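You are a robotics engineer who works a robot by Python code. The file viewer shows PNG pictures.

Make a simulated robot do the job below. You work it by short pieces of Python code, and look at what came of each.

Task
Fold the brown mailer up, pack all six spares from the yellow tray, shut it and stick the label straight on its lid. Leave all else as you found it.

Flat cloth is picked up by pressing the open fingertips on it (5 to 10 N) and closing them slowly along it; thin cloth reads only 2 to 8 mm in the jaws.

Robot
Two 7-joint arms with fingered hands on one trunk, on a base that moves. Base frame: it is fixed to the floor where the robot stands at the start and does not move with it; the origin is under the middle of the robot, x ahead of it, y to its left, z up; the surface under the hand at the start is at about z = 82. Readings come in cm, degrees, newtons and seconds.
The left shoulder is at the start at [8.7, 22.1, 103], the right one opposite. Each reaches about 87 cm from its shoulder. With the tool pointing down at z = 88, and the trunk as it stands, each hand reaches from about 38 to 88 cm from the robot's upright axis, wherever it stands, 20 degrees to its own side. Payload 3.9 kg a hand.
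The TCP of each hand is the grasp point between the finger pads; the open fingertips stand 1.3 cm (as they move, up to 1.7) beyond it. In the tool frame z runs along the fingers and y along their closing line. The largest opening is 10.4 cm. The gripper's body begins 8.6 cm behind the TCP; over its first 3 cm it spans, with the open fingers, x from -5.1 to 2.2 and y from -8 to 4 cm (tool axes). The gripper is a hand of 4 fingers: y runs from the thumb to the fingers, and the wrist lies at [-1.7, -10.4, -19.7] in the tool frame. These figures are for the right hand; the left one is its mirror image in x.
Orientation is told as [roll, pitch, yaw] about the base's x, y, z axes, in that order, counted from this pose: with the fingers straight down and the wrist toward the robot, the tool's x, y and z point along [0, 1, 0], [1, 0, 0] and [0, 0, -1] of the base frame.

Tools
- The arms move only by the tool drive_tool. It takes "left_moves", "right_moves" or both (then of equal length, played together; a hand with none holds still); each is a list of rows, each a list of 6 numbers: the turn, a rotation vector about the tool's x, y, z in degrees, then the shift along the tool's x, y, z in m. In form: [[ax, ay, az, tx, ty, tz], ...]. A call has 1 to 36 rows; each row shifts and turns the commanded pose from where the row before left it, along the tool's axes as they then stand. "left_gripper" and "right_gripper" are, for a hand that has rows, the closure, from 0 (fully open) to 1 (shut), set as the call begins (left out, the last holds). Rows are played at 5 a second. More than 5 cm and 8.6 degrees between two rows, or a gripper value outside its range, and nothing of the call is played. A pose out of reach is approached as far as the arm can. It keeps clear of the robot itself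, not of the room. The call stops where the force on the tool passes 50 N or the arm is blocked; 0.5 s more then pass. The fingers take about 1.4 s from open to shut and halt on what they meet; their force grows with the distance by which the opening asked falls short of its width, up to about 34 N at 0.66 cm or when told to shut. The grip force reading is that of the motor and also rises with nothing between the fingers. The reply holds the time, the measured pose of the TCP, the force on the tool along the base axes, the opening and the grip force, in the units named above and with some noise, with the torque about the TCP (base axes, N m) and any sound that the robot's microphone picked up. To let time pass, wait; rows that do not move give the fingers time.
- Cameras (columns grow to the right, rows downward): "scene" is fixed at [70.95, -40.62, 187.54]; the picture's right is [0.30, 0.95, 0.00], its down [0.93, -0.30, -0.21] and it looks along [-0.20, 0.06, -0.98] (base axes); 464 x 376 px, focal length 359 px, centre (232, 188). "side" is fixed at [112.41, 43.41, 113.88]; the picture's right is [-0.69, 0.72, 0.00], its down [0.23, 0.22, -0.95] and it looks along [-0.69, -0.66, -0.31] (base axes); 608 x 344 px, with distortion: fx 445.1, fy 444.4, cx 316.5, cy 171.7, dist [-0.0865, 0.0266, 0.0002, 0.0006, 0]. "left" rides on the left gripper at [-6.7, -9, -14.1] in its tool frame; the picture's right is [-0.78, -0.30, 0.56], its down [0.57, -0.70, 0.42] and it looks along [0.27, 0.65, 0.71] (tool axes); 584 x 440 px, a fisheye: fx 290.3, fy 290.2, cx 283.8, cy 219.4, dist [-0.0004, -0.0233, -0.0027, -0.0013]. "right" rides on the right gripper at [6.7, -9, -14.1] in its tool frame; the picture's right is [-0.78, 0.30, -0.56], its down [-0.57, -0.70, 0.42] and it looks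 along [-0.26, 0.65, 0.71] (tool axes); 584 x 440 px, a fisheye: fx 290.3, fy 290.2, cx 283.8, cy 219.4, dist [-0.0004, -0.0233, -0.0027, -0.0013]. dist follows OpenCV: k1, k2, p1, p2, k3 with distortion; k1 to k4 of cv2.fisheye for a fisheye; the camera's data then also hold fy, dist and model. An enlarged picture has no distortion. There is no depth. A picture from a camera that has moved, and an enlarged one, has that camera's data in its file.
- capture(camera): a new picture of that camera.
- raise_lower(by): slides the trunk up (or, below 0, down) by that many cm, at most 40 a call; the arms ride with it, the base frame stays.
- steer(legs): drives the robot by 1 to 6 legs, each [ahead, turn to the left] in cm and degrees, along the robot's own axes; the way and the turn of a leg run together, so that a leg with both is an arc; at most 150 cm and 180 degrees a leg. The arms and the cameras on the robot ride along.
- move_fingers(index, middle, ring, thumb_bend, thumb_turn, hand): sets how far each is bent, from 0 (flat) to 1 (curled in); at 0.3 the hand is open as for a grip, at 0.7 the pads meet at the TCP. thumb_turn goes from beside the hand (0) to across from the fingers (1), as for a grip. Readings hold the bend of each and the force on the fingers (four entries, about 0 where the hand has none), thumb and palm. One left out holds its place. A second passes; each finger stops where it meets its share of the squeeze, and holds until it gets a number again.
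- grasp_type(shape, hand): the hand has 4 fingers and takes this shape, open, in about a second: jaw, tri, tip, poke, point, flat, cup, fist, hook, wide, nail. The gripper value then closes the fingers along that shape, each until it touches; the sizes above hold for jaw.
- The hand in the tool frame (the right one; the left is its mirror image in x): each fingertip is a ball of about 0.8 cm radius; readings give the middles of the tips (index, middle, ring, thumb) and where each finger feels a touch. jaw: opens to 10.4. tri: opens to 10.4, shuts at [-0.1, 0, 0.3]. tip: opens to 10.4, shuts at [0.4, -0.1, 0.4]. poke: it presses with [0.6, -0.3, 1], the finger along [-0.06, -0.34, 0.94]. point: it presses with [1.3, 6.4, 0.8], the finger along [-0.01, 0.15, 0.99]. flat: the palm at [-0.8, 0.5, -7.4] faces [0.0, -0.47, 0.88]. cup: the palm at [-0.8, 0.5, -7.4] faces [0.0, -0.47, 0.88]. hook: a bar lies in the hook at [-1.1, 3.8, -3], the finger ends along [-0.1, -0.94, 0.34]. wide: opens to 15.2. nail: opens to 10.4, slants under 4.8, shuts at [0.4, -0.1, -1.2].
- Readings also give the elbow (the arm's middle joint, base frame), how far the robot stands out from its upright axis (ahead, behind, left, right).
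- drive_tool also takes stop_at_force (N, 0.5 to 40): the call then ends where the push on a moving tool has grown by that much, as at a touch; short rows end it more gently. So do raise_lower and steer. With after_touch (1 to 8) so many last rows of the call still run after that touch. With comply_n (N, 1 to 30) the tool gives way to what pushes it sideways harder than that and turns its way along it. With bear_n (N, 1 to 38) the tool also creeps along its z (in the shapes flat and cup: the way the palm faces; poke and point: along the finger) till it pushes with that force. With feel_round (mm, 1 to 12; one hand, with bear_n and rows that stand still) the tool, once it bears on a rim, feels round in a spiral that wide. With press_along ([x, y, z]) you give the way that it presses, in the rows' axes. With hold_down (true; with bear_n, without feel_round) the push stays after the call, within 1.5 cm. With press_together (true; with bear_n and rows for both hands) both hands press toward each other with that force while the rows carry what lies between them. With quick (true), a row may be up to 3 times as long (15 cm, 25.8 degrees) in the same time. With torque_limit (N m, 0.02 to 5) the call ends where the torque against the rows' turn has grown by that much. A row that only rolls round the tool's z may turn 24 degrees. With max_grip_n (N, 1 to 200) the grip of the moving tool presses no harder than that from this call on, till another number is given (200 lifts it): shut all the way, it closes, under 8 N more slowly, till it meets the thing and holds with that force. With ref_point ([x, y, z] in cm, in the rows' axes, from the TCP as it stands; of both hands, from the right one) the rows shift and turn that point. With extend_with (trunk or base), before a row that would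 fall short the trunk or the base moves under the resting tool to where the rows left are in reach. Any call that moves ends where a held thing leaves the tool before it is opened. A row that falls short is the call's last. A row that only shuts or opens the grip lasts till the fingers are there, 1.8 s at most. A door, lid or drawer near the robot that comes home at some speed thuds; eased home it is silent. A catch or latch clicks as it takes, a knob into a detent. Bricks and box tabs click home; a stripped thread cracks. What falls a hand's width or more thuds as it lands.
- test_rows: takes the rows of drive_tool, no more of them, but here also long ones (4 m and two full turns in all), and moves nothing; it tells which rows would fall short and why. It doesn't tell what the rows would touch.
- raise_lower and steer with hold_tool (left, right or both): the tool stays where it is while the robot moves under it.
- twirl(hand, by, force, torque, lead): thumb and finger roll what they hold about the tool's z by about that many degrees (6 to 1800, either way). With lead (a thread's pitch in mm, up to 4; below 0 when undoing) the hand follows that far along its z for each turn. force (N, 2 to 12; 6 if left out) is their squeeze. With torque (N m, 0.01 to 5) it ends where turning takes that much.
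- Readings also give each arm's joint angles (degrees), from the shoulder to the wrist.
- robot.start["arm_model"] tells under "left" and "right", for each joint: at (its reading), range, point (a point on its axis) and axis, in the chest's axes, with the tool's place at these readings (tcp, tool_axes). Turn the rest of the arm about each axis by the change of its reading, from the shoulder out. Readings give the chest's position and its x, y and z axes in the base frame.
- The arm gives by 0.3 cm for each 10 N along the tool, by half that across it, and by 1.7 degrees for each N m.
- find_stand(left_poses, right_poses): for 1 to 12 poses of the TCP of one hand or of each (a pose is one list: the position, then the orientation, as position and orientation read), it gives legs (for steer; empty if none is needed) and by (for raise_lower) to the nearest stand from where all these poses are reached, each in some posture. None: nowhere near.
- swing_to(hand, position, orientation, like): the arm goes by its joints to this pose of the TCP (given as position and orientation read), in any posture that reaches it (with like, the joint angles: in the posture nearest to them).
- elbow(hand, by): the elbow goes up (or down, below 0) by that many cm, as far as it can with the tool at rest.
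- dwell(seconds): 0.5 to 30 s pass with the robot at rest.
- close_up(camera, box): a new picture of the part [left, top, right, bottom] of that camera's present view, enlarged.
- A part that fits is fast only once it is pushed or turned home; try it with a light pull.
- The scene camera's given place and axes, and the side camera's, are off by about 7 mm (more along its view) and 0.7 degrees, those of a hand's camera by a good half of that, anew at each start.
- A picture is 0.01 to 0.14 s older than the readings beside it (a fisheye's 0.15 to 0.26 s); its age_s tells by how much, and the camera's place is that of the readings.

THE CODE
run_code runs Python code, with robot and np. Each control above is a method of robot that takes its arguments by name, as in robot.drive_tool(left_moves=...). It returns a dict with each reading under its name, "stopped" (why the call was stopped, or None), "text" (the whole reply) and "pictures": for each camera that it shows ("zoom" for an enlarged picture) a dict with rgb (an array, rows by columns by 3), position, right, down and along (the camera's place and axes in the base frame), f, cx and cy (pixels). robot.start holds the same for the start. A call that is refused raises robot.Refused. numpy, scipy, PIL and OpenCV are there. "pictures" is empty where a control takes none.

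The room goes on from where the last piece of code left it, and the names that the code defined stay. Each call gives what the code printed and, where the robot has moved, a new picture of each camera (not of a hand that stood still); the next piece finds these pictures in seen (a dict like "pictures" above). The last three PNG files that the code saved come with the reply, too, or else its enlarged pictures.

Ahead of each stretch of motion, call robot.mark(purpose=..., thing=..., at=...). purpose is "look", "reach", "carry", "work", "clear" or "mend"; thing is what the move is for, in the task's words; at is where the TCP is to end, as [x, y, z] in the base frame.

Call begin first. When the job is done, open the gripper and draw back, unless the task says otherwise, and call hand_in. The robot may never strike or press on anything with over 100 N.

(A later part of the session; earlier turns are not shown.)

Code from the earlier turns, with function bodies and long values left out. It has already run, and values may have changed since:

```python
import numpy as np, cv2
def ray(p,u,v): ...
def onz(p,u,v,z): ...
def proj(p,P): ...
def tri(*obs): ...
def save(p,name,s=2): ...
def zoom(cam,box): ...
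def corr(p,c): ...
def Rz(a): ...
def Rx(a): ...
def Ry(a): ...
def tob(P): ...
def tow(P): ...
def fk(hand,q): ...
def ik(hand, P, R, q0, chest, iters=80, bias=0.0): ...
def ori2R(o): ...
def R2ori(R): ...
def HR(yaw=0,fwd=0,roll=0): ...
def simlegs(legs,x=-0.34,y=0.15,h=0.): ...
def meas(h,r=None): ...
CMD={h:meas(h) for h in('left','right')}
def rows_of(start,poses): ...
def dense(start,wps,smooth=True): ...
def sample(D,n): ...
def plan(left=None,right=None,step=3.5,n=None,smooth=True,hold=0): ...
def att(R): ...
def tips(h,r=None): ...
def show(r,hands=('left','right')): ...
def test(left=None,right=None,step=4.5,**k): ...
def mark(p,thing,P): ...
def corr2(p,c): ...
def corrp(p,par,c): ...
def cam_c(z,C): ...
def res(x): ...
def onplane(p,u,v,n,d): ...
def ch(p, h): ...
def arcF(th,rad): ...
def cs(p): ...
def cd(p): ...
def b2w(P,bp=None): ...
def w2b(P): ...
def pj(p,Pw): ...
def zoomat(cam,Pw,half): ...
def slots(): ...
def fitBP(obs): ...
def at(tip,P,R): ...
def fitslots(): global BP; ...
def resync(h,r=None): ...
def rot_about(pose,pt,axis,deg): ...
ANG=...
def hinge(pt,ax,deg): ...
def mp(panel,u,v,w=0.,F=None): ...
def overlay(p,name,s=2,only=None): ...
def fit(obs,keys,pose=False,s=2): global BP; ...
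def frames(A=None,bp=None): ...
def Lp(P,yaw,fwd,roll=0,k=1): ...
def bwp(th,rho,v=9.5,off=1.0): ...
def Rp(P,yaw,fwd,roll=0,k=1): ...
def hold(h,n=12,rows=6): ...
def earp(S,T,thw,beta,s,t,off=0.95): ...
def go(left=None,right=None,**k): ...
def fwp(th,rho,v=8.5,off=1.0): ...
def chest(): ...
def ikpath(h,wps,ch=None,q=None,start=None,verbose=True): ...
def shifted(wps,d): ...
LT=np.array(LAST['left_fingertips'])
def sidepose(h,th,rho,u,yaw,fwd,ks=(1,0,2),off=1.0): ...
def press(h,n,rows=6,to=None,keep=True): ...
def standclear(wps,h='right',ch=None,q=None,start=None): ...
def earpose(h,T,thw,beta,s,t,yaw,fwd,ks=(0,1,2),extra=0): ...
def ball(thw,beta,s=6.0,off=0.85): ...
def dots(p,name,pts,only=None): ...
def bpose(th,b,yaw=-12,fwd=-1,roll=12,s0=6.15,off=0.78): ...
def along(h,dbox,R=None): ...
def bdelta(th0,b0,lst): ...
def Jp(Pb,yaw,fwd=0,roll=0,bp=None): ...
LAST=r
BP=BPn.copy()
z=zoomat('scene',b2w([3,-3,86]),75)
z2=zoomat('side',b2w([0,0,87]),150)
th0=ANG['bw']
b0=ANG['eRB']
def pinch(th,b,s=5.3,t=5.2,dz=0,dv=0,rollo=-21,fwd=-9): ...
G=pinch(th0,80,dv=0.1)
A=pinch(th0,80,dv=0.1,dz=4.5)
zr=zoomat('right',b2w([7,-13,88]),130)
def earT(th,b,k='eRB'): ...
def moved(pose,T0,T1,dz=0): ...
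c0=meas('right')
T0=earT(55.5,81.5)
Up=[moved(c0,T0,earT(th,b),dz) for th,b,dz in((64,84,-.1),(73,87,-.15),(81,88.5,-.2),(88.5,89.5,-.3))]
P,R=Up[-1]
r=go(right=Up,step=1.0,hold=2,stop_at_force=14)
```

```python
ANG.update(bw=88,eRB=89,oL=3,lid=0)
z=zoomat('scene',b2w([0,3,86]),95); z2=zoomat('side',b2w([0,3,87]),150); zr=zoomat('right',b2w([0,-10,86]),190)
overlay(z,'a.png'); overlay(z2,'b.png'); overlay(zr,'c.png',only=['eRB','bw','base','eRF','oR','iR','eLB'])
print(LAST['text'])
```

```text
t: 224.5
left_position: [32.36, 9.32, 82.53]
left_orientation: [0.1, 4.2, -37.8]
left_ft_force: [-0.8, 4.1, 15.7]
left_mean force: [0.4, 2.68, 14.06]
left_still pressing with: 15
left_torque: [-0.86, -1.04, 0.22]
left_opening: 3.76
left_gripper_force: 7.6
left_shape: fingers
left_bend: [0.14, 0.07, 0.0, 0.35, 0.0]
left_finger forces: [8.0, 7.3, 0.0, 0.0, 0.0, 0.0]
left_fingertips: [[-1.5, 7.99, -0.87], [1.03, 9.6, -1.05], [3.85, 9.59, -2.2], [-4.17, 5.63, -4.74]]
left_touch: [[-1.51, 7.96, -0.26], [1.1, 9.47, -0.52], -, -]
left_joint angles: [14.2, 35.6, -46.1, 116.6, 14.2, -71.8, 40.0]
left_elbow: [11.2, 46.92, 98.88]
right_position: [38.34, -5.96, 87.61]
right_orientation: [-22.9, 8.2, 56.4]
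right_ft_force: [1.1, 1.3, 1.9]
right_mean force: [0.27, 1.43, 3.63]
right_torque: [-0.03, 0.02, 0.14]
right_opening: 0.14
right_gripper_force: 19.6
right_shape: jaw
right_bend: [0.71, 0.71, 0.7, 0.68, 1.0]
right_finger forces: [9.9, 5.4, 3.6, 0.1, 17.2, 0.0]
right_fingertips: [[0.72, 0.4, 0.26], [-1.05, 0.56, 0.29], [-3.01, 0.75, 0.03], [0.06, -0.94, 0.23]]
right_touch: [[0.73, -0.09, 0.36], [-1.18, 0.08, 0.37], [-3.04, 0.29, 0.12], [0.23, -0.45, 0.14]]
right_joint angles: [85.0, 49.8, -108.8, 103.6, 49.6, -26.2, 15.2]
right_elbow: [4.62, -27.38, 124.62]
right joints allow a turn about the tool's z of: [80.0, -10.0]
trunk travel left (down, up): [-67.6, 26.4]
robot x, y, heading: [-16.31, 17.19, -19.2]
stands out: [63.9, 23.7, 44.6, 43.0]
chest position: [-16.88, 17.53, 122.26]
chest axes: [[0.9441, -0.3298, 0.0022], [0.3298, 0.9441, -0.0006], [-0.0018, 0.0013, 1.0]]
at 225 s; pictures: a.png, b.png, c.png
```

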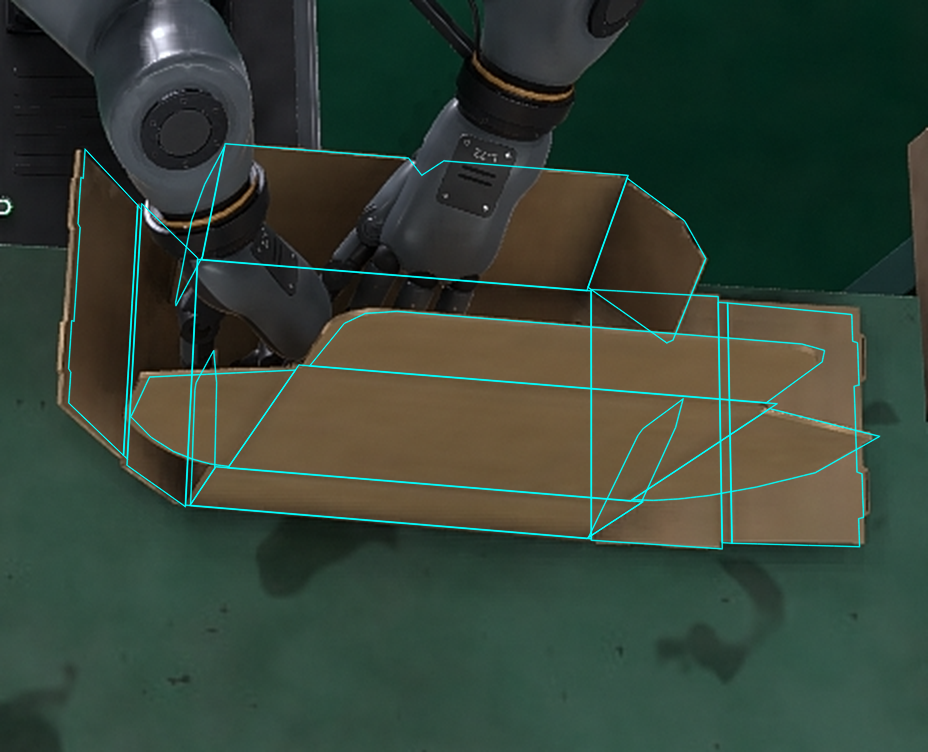

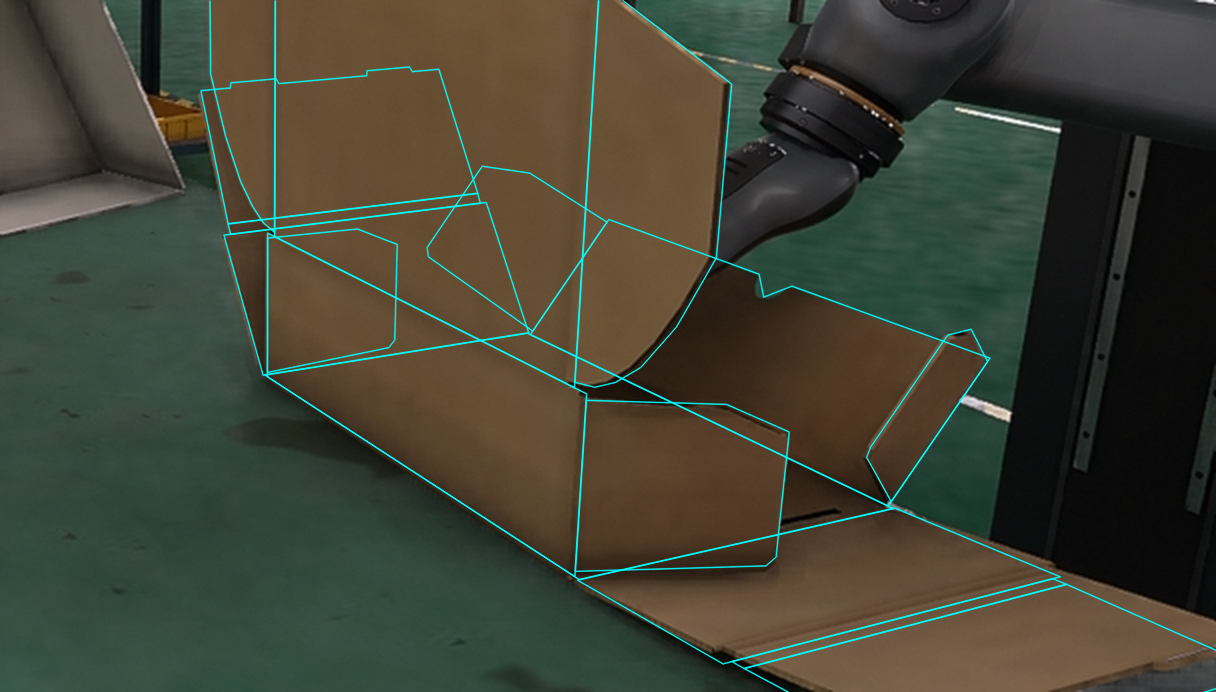

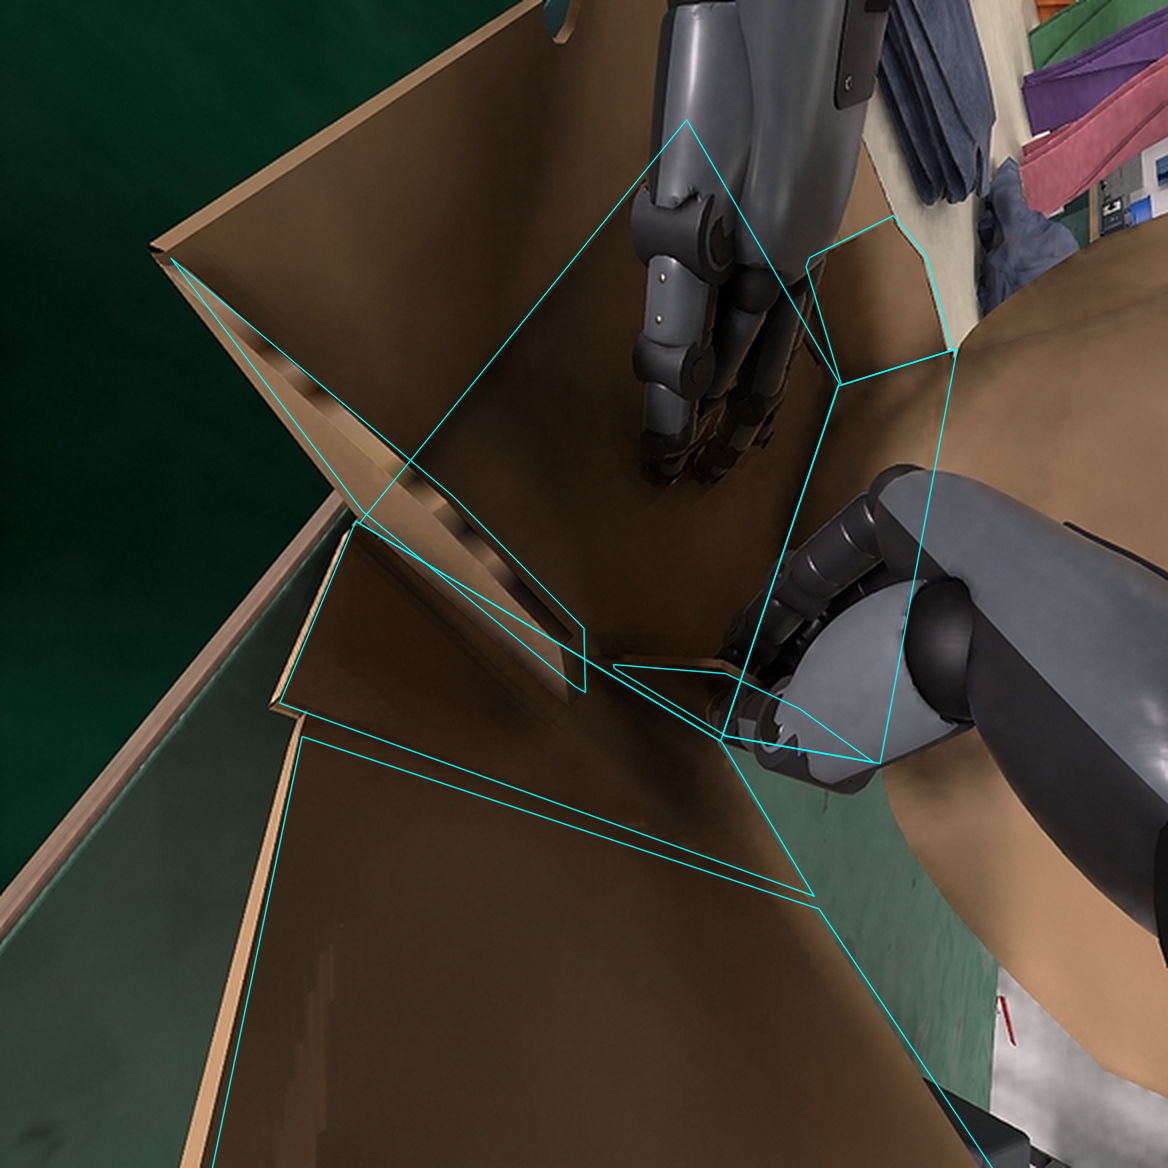

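```python
def fball(th,b=66.5,s0=6.25,off=0.75):
    s=max(5.46,s0-0.8*np.radians(th-52.5)); t=7.32-(s-5.46)*1.25/2.54
    c=earp(1,-1,th,b,s,t,0); a=np.radians(90-th)
    return c+off*np.array([np.sin(np.radians(26)-a),0,np.cos(np.radians(26)-a)])
IX=LT[0]-2.2*np.array([0,0.883,0.469])
def fpose(th,dz=0,roll=None,yaw=-83,fwd=24):
    roll=5*(90-th)/37.5 if roll is None else roll
    return at(IX,b2w(fball(th)+[0,0,dz]),HR(yaw+BP[2],fwd,roll))
for th in (52.5,65,78,90):
    P,R=fpose(th); print(th,fball(th).round(2),np.round([w2b(P+R@t) for t in LT],1).tolist())
resync('left')
wp=[Lp([0.6,0,87.5],-16,-2),Lp([-1,4,94.5],-38,8,3),Lp([-4.3,9.8,96],-66,18,5),fpose(52.5,dz=1.3)]
test(left=wp+[fpose(t) for t in(52.5,65,78,90)],step=3.5); ikpath('left',wp+[fpose(t) for t in(52.5,65,78,90)])
```

```text
52.5 [-8.3  15.06 91.87] [[-8.0, 12.9, 91.7], [-5.1, 12.2, 91.9], [-2.5, 13.4, 92.2], [-11.1, 17.0, 91.9]]
65 [-6.38 14.99 91.61] [[-6.1, 12.8, 91.5], [-3.2, 12.1, 91.5], [-0.6, 13.3, 91.8], [-9.2, 17.0, 91.8]]
78 [-4.49 14.92 90.95] [[-4.2, 12.7, 90.8], [-1.3, 12.1, 90.8], [1.3, 13.2, 91.0], [-7.3, 16.9, 91.2]]
90 [-2.9  14.85 90.01] [[-2.6, 12.7, 89.9], [0.3, 12.0, 89.8], [2.9, 13.2, 89.9], [-5.7, 16.8, 90.3]]
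every row is in reach
left fingertips at the last pose, as now bent (base frame): [[43.2, 20.1, 87.3], [45.3, 18.0, 88.0], [48.1, 17.7, 89.1], [41.6, 24.4, 89.8]]
   [  8.  48. -36. 130.  24. -66.  30.] 0.0 [-53.  44. 102.]
   [  2.  63. -25. 132.  47. -48.   9.] 0.0 [-55.  49. 108.]
   [  1.  75. -17. 124.  90. -37. -33.] 0.0 [-56.  51. 114.]
   [  4.  68. -11. 107. 115. -57. -69.] 0.0 [-54.  50. 111.]
   [ 18.  57. -16.  81. 120. -79. -90.] 0.0 [-49.  47. 108.]
at 225 s; pictures: scene, side
```

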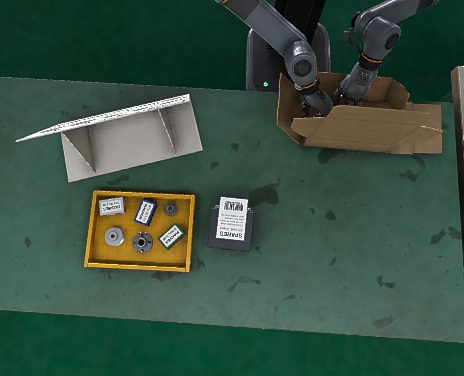

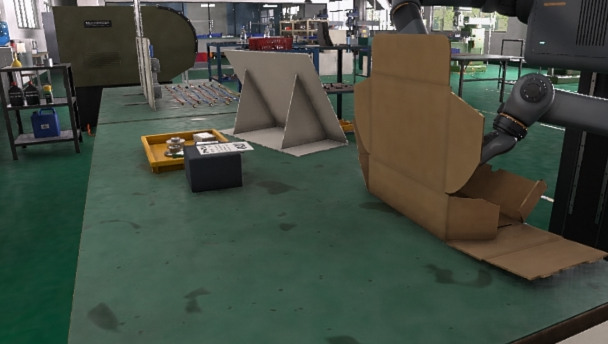

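```python
def fpose(th,dz=0,roll=None,yaw=-83,fwd=20):
    roll=5*(90-th)/37.5 if roll is None else roll
    return at(IX,b2w(fball(th)+[0,0,dz]),HR(yaw+BP[2],fwd,roll))
mark('work','back wall of the mailer: hold it upright',CMD['right'][0])
r=hold('right',8,rows=5)
wp=[Lp([0.6,0,87.5],-16,-2),Lp([-1,4,94.5],-38,7,3),Lp([-4.3,9.8,95.6],-66,16,5),fpose(52.5,dz=1.0)]
mark('reach','left front ear of the mailer',wp[-1][0])
r=go(left=wp,step=3.0,lg=0.0)
print(r['left_shape'],r['left_fingertips'],r.get('right_still pressing with'),r['right_ft_force'])
T=tips('left'); print(np.round([w2b(t) for t in T],2))
z=zoomat('scene',b2w([0,3,86]),95); z2=zoomat('side',b2w([-4,14,88]),80); zl=zoomat('left',b2w([-4,14,88]),130)
dots(z,'a.png',T); dots(z2,'b.png',T,['eLF','eLB','fw']); dots(zl,'c.png',T,['eLF','eLB','fw','base'])
```

```text
t 225.9 stopped None {}
right [-6.86 -3.54 87.47] [ 78.1  -8.8 -22.9] cmd-meas [0. 0. 0.] F [-3.7  2.7  6.3] open 0.16 ff [10.0, 5.8, 4.0, 0.0, 18.0, 0.0] elb [-32. -35. 124.] q [  84.   50. -109.  103.   49.  -26.   16.]
  > left_mean force: [0.51, 2.8, 14.25]
  > left_touch: [[-1.48, 7.94, -0.45], [1.09, 9.59, -0.54], -, -]
  > right_mean force: [-1.22, 2.57, 6.1]
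  > right_touch: [[0.71, -0.06, 0.39], [-1.24, 0.14, 0.36], [-2.98, 0.15, 0.13], [0.17, -0.4, 0.11]]
  > right joints allow a turn about the tool's z of: [80.0, -10.0]
t 229.3 stopped None {}
left [-14.04  30.7   86.75] [-87.4  20.2   4.7] cmd-meas [ 0.1  -0.09  0.46] F [-0.5 -0.2  0.3] open 0.01 ff [0.0, 0.0, 0.1, 0.0, 0.0, 0.0] elb [-49.  47. 108.] q [ 16.  58. -15.  85. 116. -78. -87.]
  > right_touch: [[0.7, -0.08, 0.33], [-1.1, 0.05, 0.41], [-2.99, -0.01, 0.02], [0.04, -0.41, 0.08]]
  > left joints allow a turn about the tool's z of: [110.0, -60.0]
flat [[-1.61, 9.16, -1.96], [1.11, 10.3, -1.56], [3.85, 9.45, -1.92], [-4.17, 5.63, -4.74]] 8 [-1.9, 1.3, 6.8]
[[ -8.01  13.21  91.6 ]
 [ -5.17  12.35  91.84]
 [ -2.58  13.6   92.11]
 [-11.18  17.12  92.78]]
at 229 s; pictures: scene, right, left, side, a.png, b.png, c.png
```

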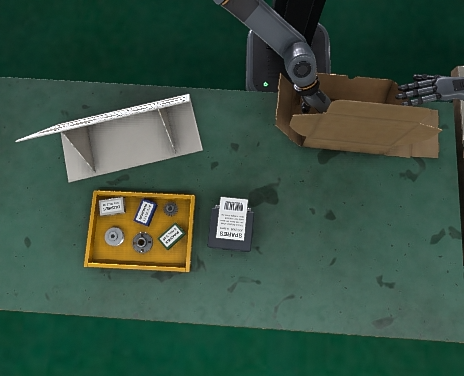

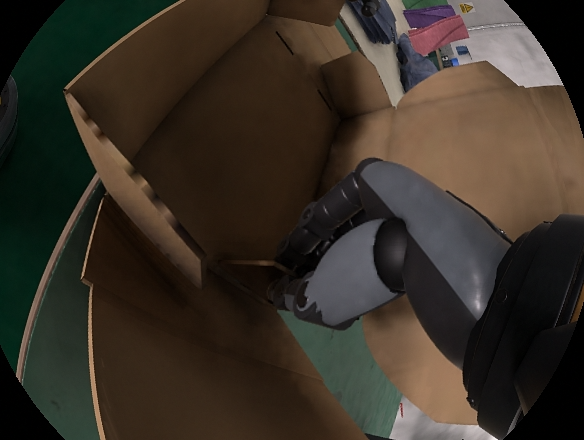

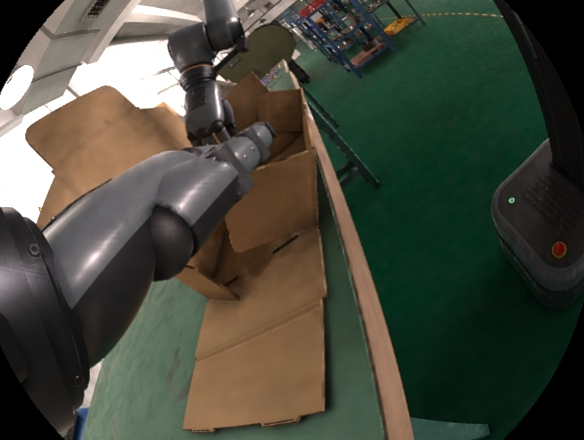

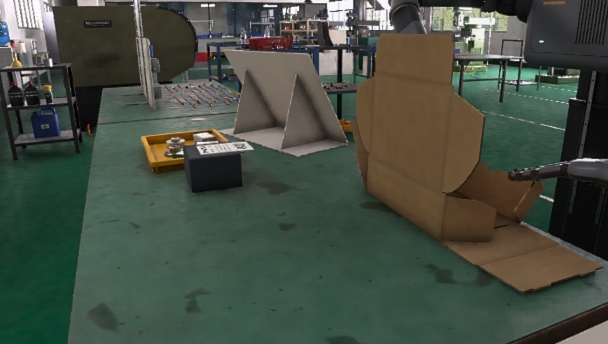

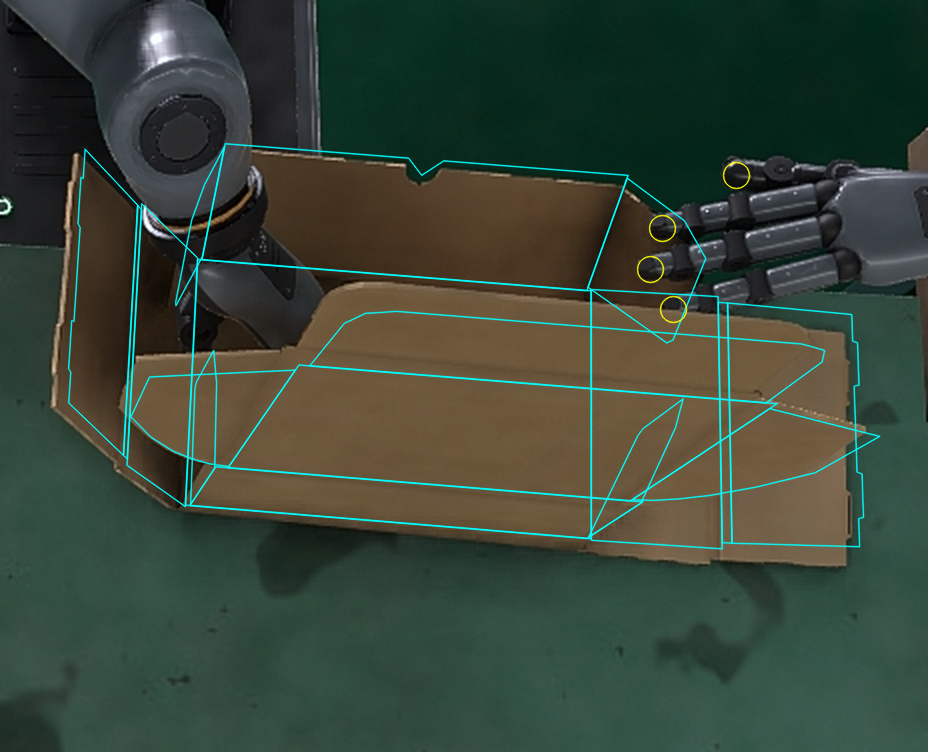

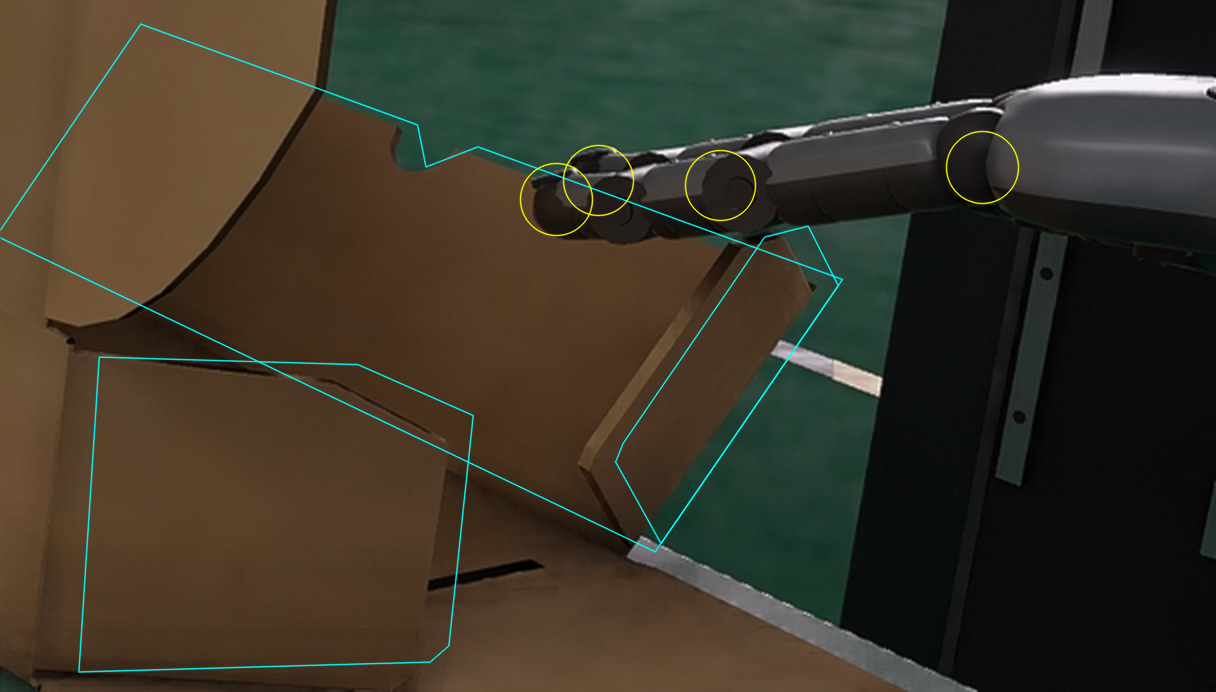

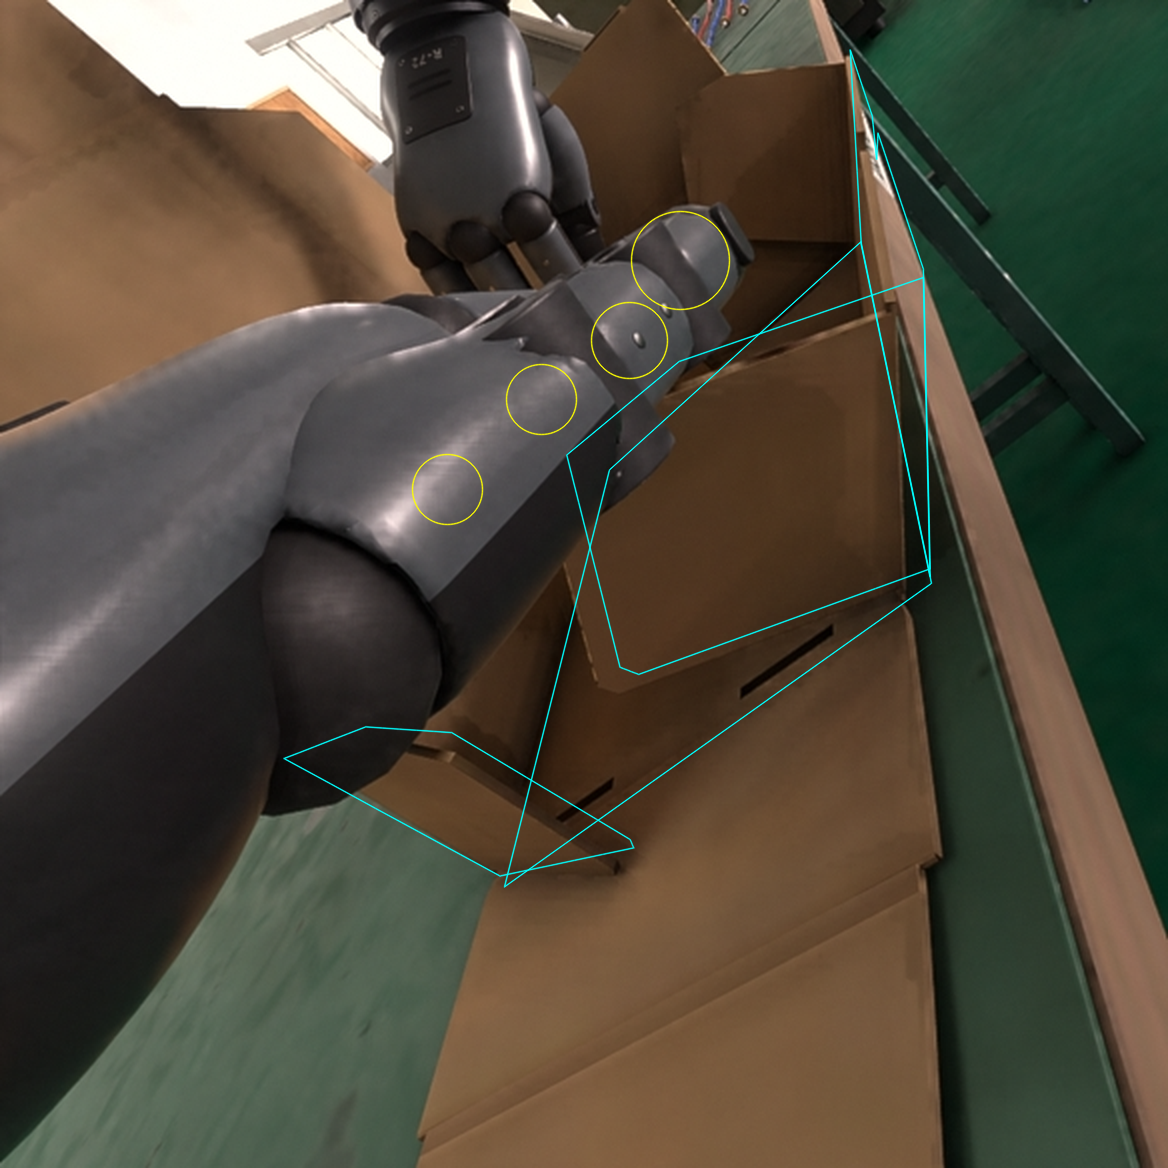

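```python
ANG.update(bw=91,oL=1)
fit([(zl,787,661,'base',-4.48,12.24),(zl,585,799,'base',4.48,12.24),(zl,937,857,'oL',-8.58,20.9),(zl,420,1137,'oL',8.58,20.9),(zl,617,870,'eLB',8.8,20.45),(zl,608,690,'eLF',-8.85,20.45),(zl,893,312,'fw',-16.25,12.57),
     (z,180,506,'base',8.55,-12.9),(z,712,563,'oL',8.58,20.9),(z,846,565,'iL',7.85,29.27),(z,624,186,'fw',-16.33,12.57),
     (z2,581,467,'eLF',-8.85,20.45),(z2,446,440,'eLB',14.55,20.57),(z2,813,290,'fw',-16.33,12.57),(z2,328,380,'eLB',15.8,18.03),(z2,69,342,'bw',16.42,12.57)],['fw','bw','eLF','eLB','oL'],pose=True)
print(np.round([w2b(t) for t in tips('left')],2), fball(ANG['fw'],ANG['eLF']))
for n,pan,u,v in(('F corner','eLF',-15.8,18.03),('F tip','eLF',-14.55,20.57),('B corner','eLB',15.8,18.03),('B tip','eLB',14.55,20.57)): print(n,w2b(mp(pan,u,v)).round(2))
dots(z2,'b.png',T,['eLF','eLB','fw']); dots(zl,'c.png',T,['eLF','eLB','fw','base','oL'])
```

```text
{'fw': 52.8, 'bw': 90.8, 'eLF': 64.5, 'eLB': 62.3, 'oL': 1.1} [-8.34  8.47 -5.9 ] res [ 0.1  -0.02 -0.24  0.34  0.1  -0.13 -0.19  0.15  0.05  0.06 -0.01  0.   -0.03 -0.36 -0.34  0.04 -0.11  0.01 -0.03  0.04  0.21  0.02  0.08 -0.13
 -0.   -0.05  0.06 -0.24  0.03 -0.07 -0.02 -0.09]
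[[ -8.77  13.39  91.6 ]
 [ -5.91  12.6   91.84]
 [ -3.35  13.91  92.11]
 [-12.04  17.22  92.78]] [-8.33 15.26 91.82]
F corner [-8.98 14.92 90.96]
F tip [-6.4  16.01 91.35]
B corner [ 3.54 15.11 89.4 ]
B tip [ 1.31 16.29 88.12]
at 229 s; pictures: b.png, c.png
```

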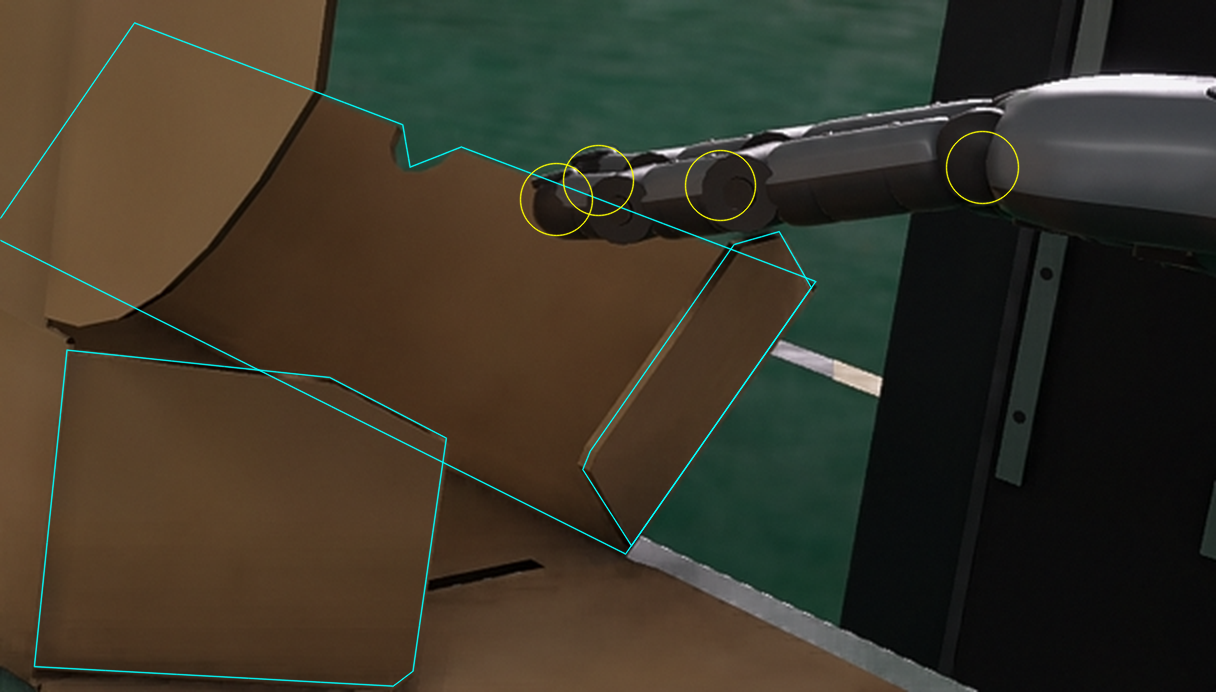

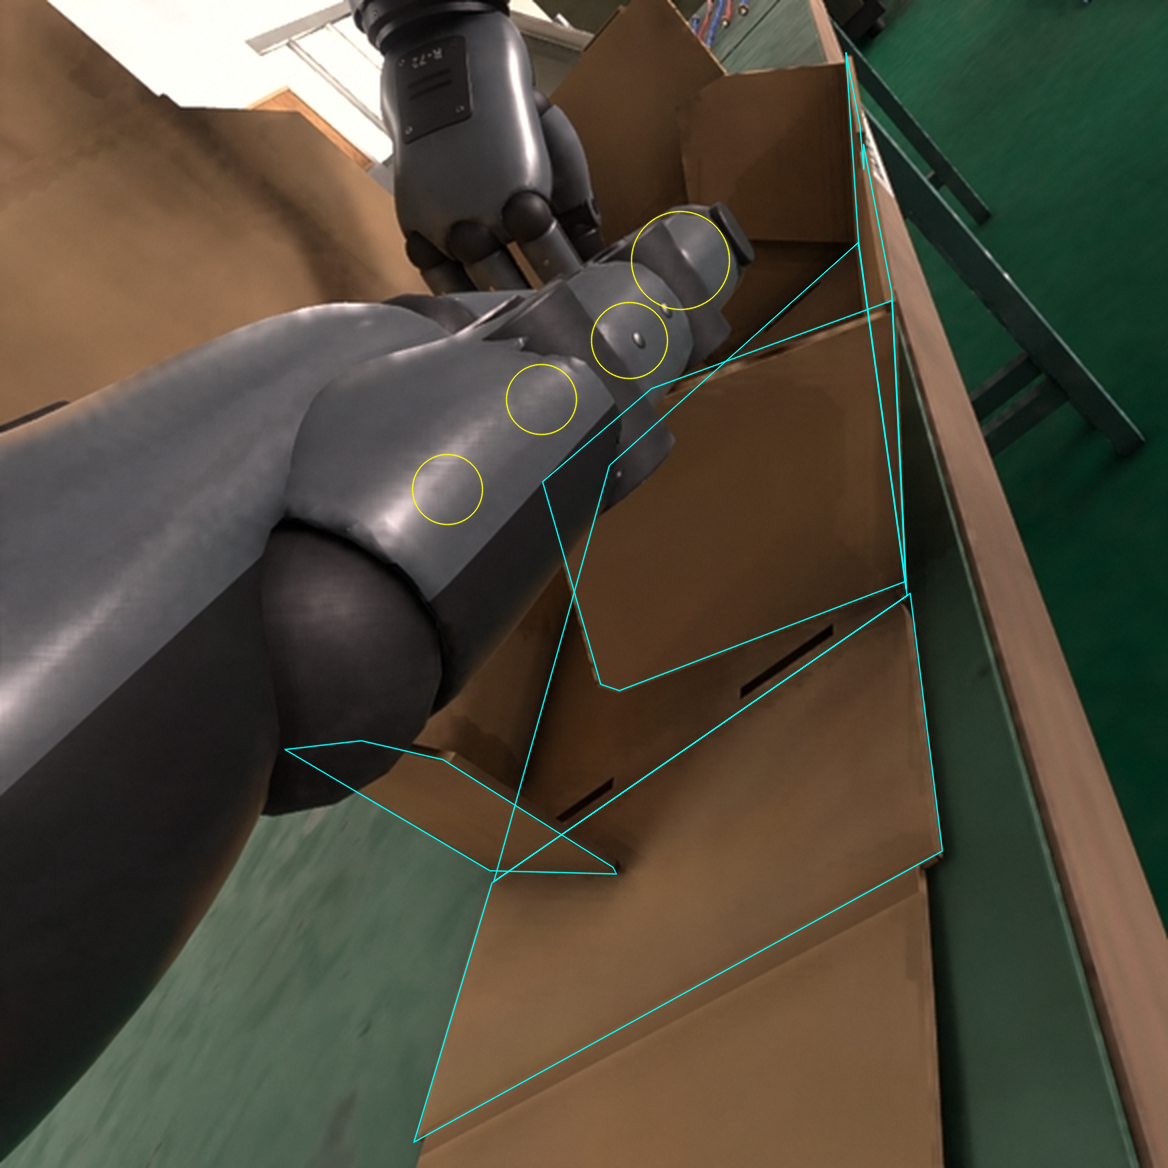

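```python
def fpose(th,dz=0,roll=None,yaw=-82,fwd=20):
    roll=5*(90-th)/37.5 if roll is None else roll
    return at(IX,b2w(fball(th,64.5)+[0,0,dz]),HR(yaw+BP[2],fwd,roll))
mark('work','front wall of the mailer',fpose(89,-0.7)[0])
r=go(left=[fpose(52.8,dz=-0.65)],n=4,hold=1,stop_at_force=7)
print(r['left_fingertips'])
if r['left_finger forces'][0]>1.0 or r['left_finger forces'][1]>1.0:
    P,R=CMD['left']; d=P-fpose(52.8)[0]
    wp=[(fpose(t)[0]+d,fpose(t)[1]) for t in(60,69,78)]
    r=go(left=wp,n=14,hold=2,bear_n=6,hold_down=True,press_along=along('left',[0,0,-1]),check=False)
    ANG.update(fw=77,eRF=80)
T=tips('left'); print(np.round([w2b(t) for t in T],2))
z2=zoomat('side',b2w([-2,14,88]),80); zl=zoomat('left',b2w([-4,14,88]),130); zr=zoomat('right',b2w([-2,-10,86]),190)
dots(z2,'a.png',T,['eLF','eLB','fw']); dots(zl,'b.png',T,['eLF','eLB','fw','base','oL']); overlay(zr,'c.png',only=['eRB','bw','base','eRF','oR','iR'])
```

```text
t 230.4 stopped None {}
left [-13.14  30.64  85.44] [-87.9  19.7   4.7] cmd-meas [ 0.03 -0.1   0.06] F [0.6 0.3 0.2] open 9.59 ff [0.0, 0.1, 0.1, 0.1, 0.1, 0.0] elb [-48.  46. 108.] q [ 19.  56. -17.  81. 114. -78. -89.]
  > right_touch: [[0.65, -0.12, 0.3], [-1.07, 0.04, 0.4], [-2.94, 0.02, 0.09], [-0.07, -0.39, 0.04]]
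  > left joints allow a turn about the tool's z of: [110.0, -60.0]
[[-1.62, 9.58, -2.42], [1.11, 10.3, -1.56], [3.85, 9.45, -1.92], [-4.17, 5.63, -4.74]]
[[ -7.97  13.14  90.79]
 [ -5.09  12.57  90.45]
 [ -2.52  13.86  90.73]
 [-11.18  17.23  91.43]]
at 230 s; pictures: scene, left, side, a.png, b.png, c.png
```

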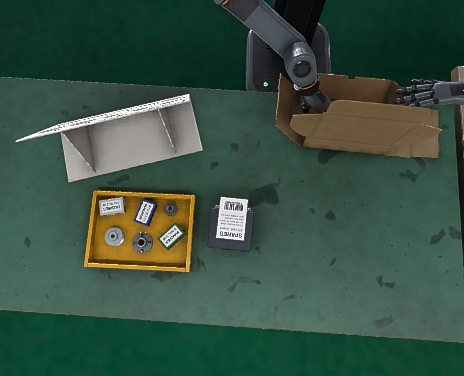

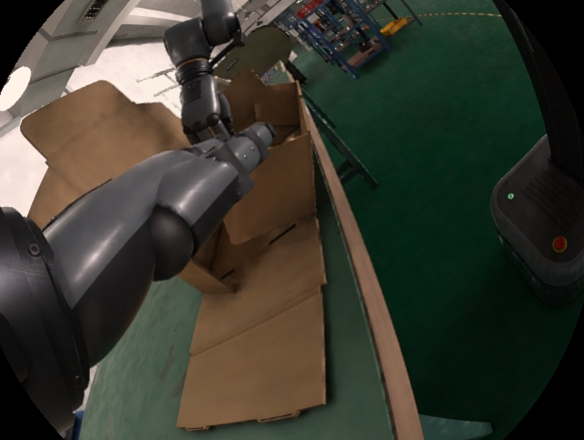

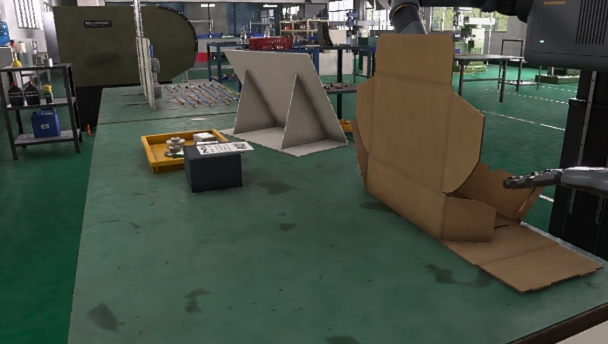

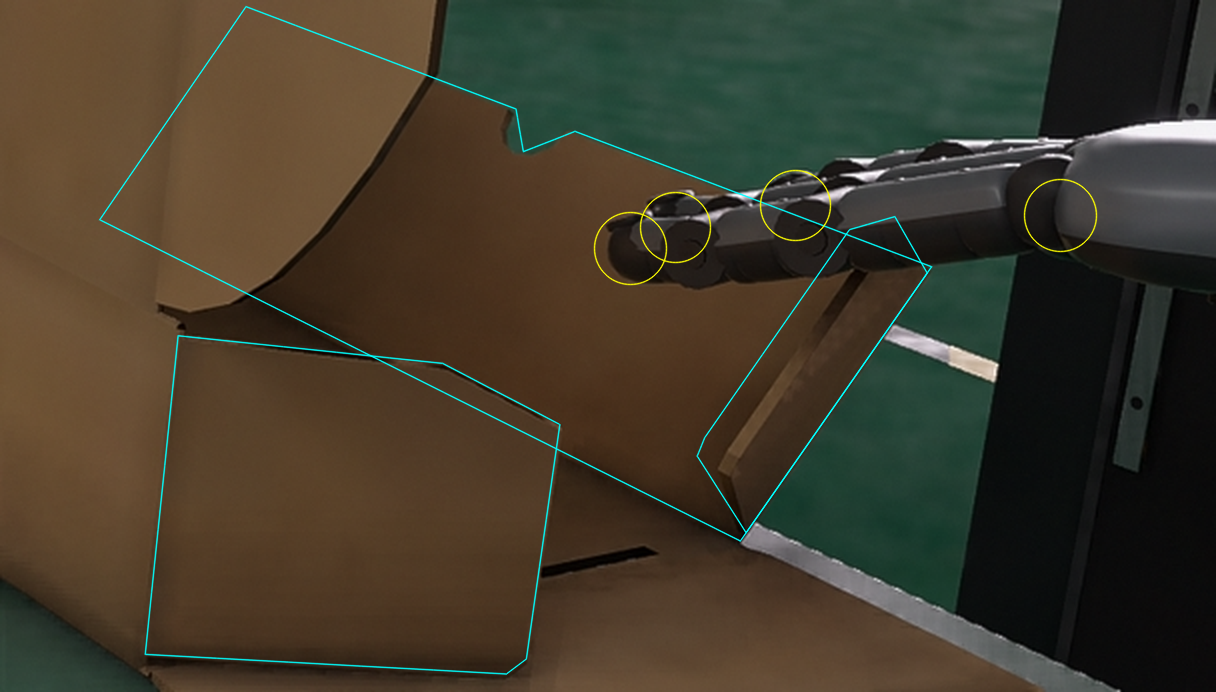

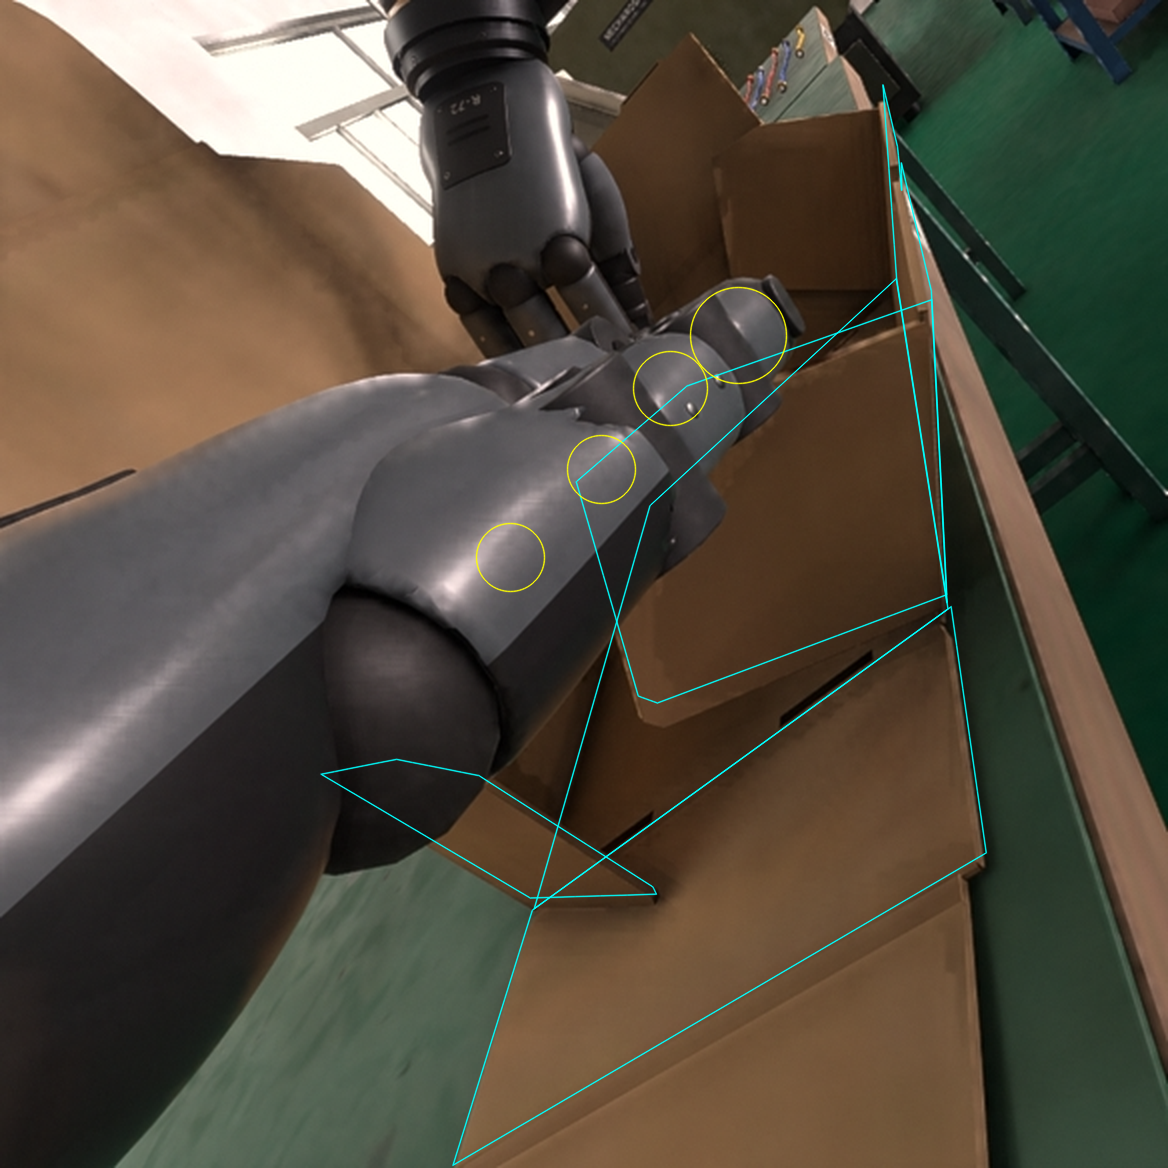

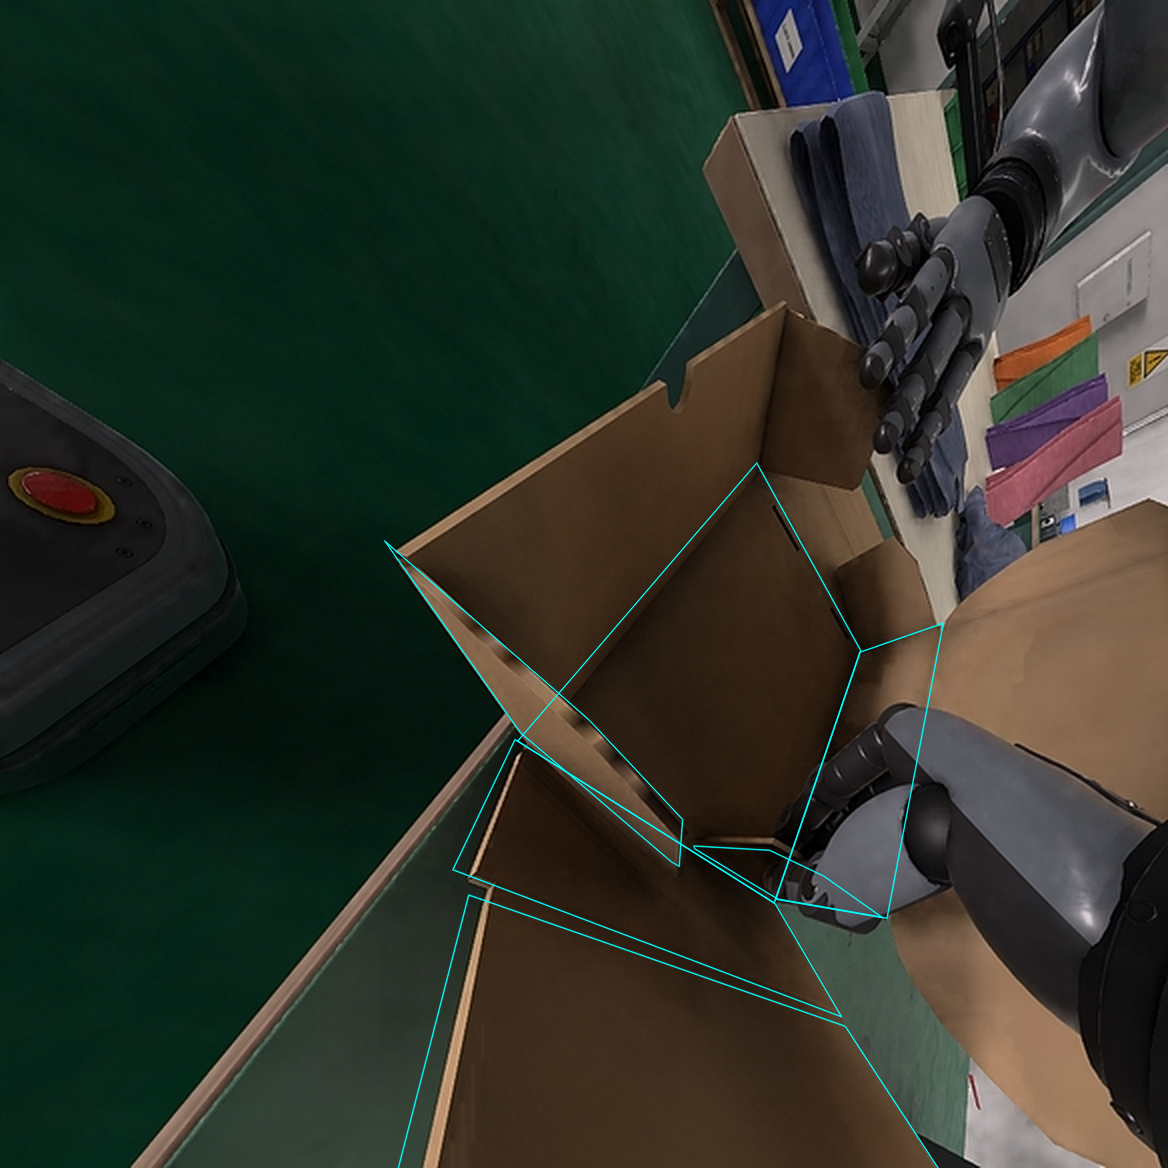

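```python
fit([(zl,648,722,'eLF',-8.85,20.45),(z2,722,472,'eLF',-8.85,20.45),(z2,928,268,'fw',-16.33,12.57),(zr,857,488,'eLF',-8.85,20.45)],['fw','eLF'])
TH=np.array([-4.17,5.63,-4.74])-1.3*np.array([0,0.883,0.469])
def tball(th,b,s,off=0.8): return earp(1,-1,th,b,s,7.32+(5.46-s)*0.064+off,0)
def tpose(th,b,s,off=0.8,roll=None,yaw=-90,fwd=25):
    roll=26*(90-th)/37.5 if roll is None else roll
    return at(TH,b2w(tball(th,b,s,off)),HR(yaw+BP[2],fwd,roll))
KN=[np.array(t)-d*np.array([0,0.883,0.469]) for t,d in zip([[-1.45,9.53,-2.41],[1.12,10.42,-1.9],[3.65,9.7,-2.33]],(5.4,6.4,5.6))]
for a in((52.8,60,4.6),(65,62,4.7),(78,64,4.8),(90,65,4.9)):
    P,R=tpose(*a); A=dict(ANG,fw=a[0],eLF=a[1]); F=frames(A)
    print(a,'thumb',tball(*a).round(1),'fingers',np.round([w2b(P+R@t) for t in KN],1).tolist(),'corner',w2b(mp('eLF',-15.8,18.03,0,F)).round(1),'tip',w2b(mp('eLF',-14.55,20.57,0,F)).round(1))
    print('   cam',(P+R@[-6.7,-9,-14]).round(1),'wrist',(P+R@[1.7,-10.4,-19.7]).round(1))
P,R=CMD['left']
wp=[(P+[-0.5,-0.8,1.6],R),tpose(52.8,60,4.6,off=2.4,roll=22),tpose(52.8,60,4.6,off=0.9)]
D=[tpose(*a,off=0.5) for a in((52.8,60,4.6),(65,62,4.7),(78,64,4.8),(90,65,4.9))]
test(left=wp+D,step=3)
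```

```text
{'fw': 54.8, 'eLF': 61.1} [-8.34  8.47 -5.9 ] res [ 0.13 -0.01 -0.24 -0.09 -0.07 -0.18 -0.2  -0.24]
(52.8, 60, 4.6) thumb [-10.2  14.9  91.1] fingers [[-7.7, 14.4, 92.0], [-5.4, 14.4, 93.1], [-3.1, 14.5, 94.3]] corner [-9.1 15.3 90.8] tip [-6.6 16.6 91.2]
   cam [-18.6  40.4  91.9] wrist [-12.6  43.5  99.7]
(65, 62, 4.7) thumb [-8.2 14.8 91.3] fingers [[-5.5, 14.4, 91.9], [-3.0, 14.3, 92.6], [-0.6, 14.4, 93.4]] corner [-7.2 15.1 90.8] tip [-4.6 16.3 90.6]
   cam [-16.4  40.1  92.6] wrist [-9.4 43.1 99.5]
(78, 64, 4.8) thumb [-6.  14.7 91. ] fingers [[-3.2, 14.2, 91.2], [-0.7, 14.2, 91.5], [1.8, 14.3, 91.9]] corner [-5.2 15.  90.3] tip [-2.7 16.1 89.6]
   cam [-13.9  39.8  92.8] wrist [-5.9 42.6 98.5]
(90, 65, 4.9) thumb [-4.  14.6 90.3] fingers [[-1.3, 14.2, 90.1], [1.3, 14.2, 90.0], [3.8, 14.2, 90.1]] corner [-3.5 14.9 89.5] tip [-1.2 16.  88.2]
   cam [-11.7  39.5  92.4] wrist [-3.  42.3 97. ]
every row is in reach
left fingertips at the last pose, as now bent (base frame): [[42.9, 14.7, 89.3], [45.0, 12.7, 88.9], [47.8, 12.4, 88.9], [42.4, 19.9, 89.8]]
at 230 s; pictures: scene, side
```

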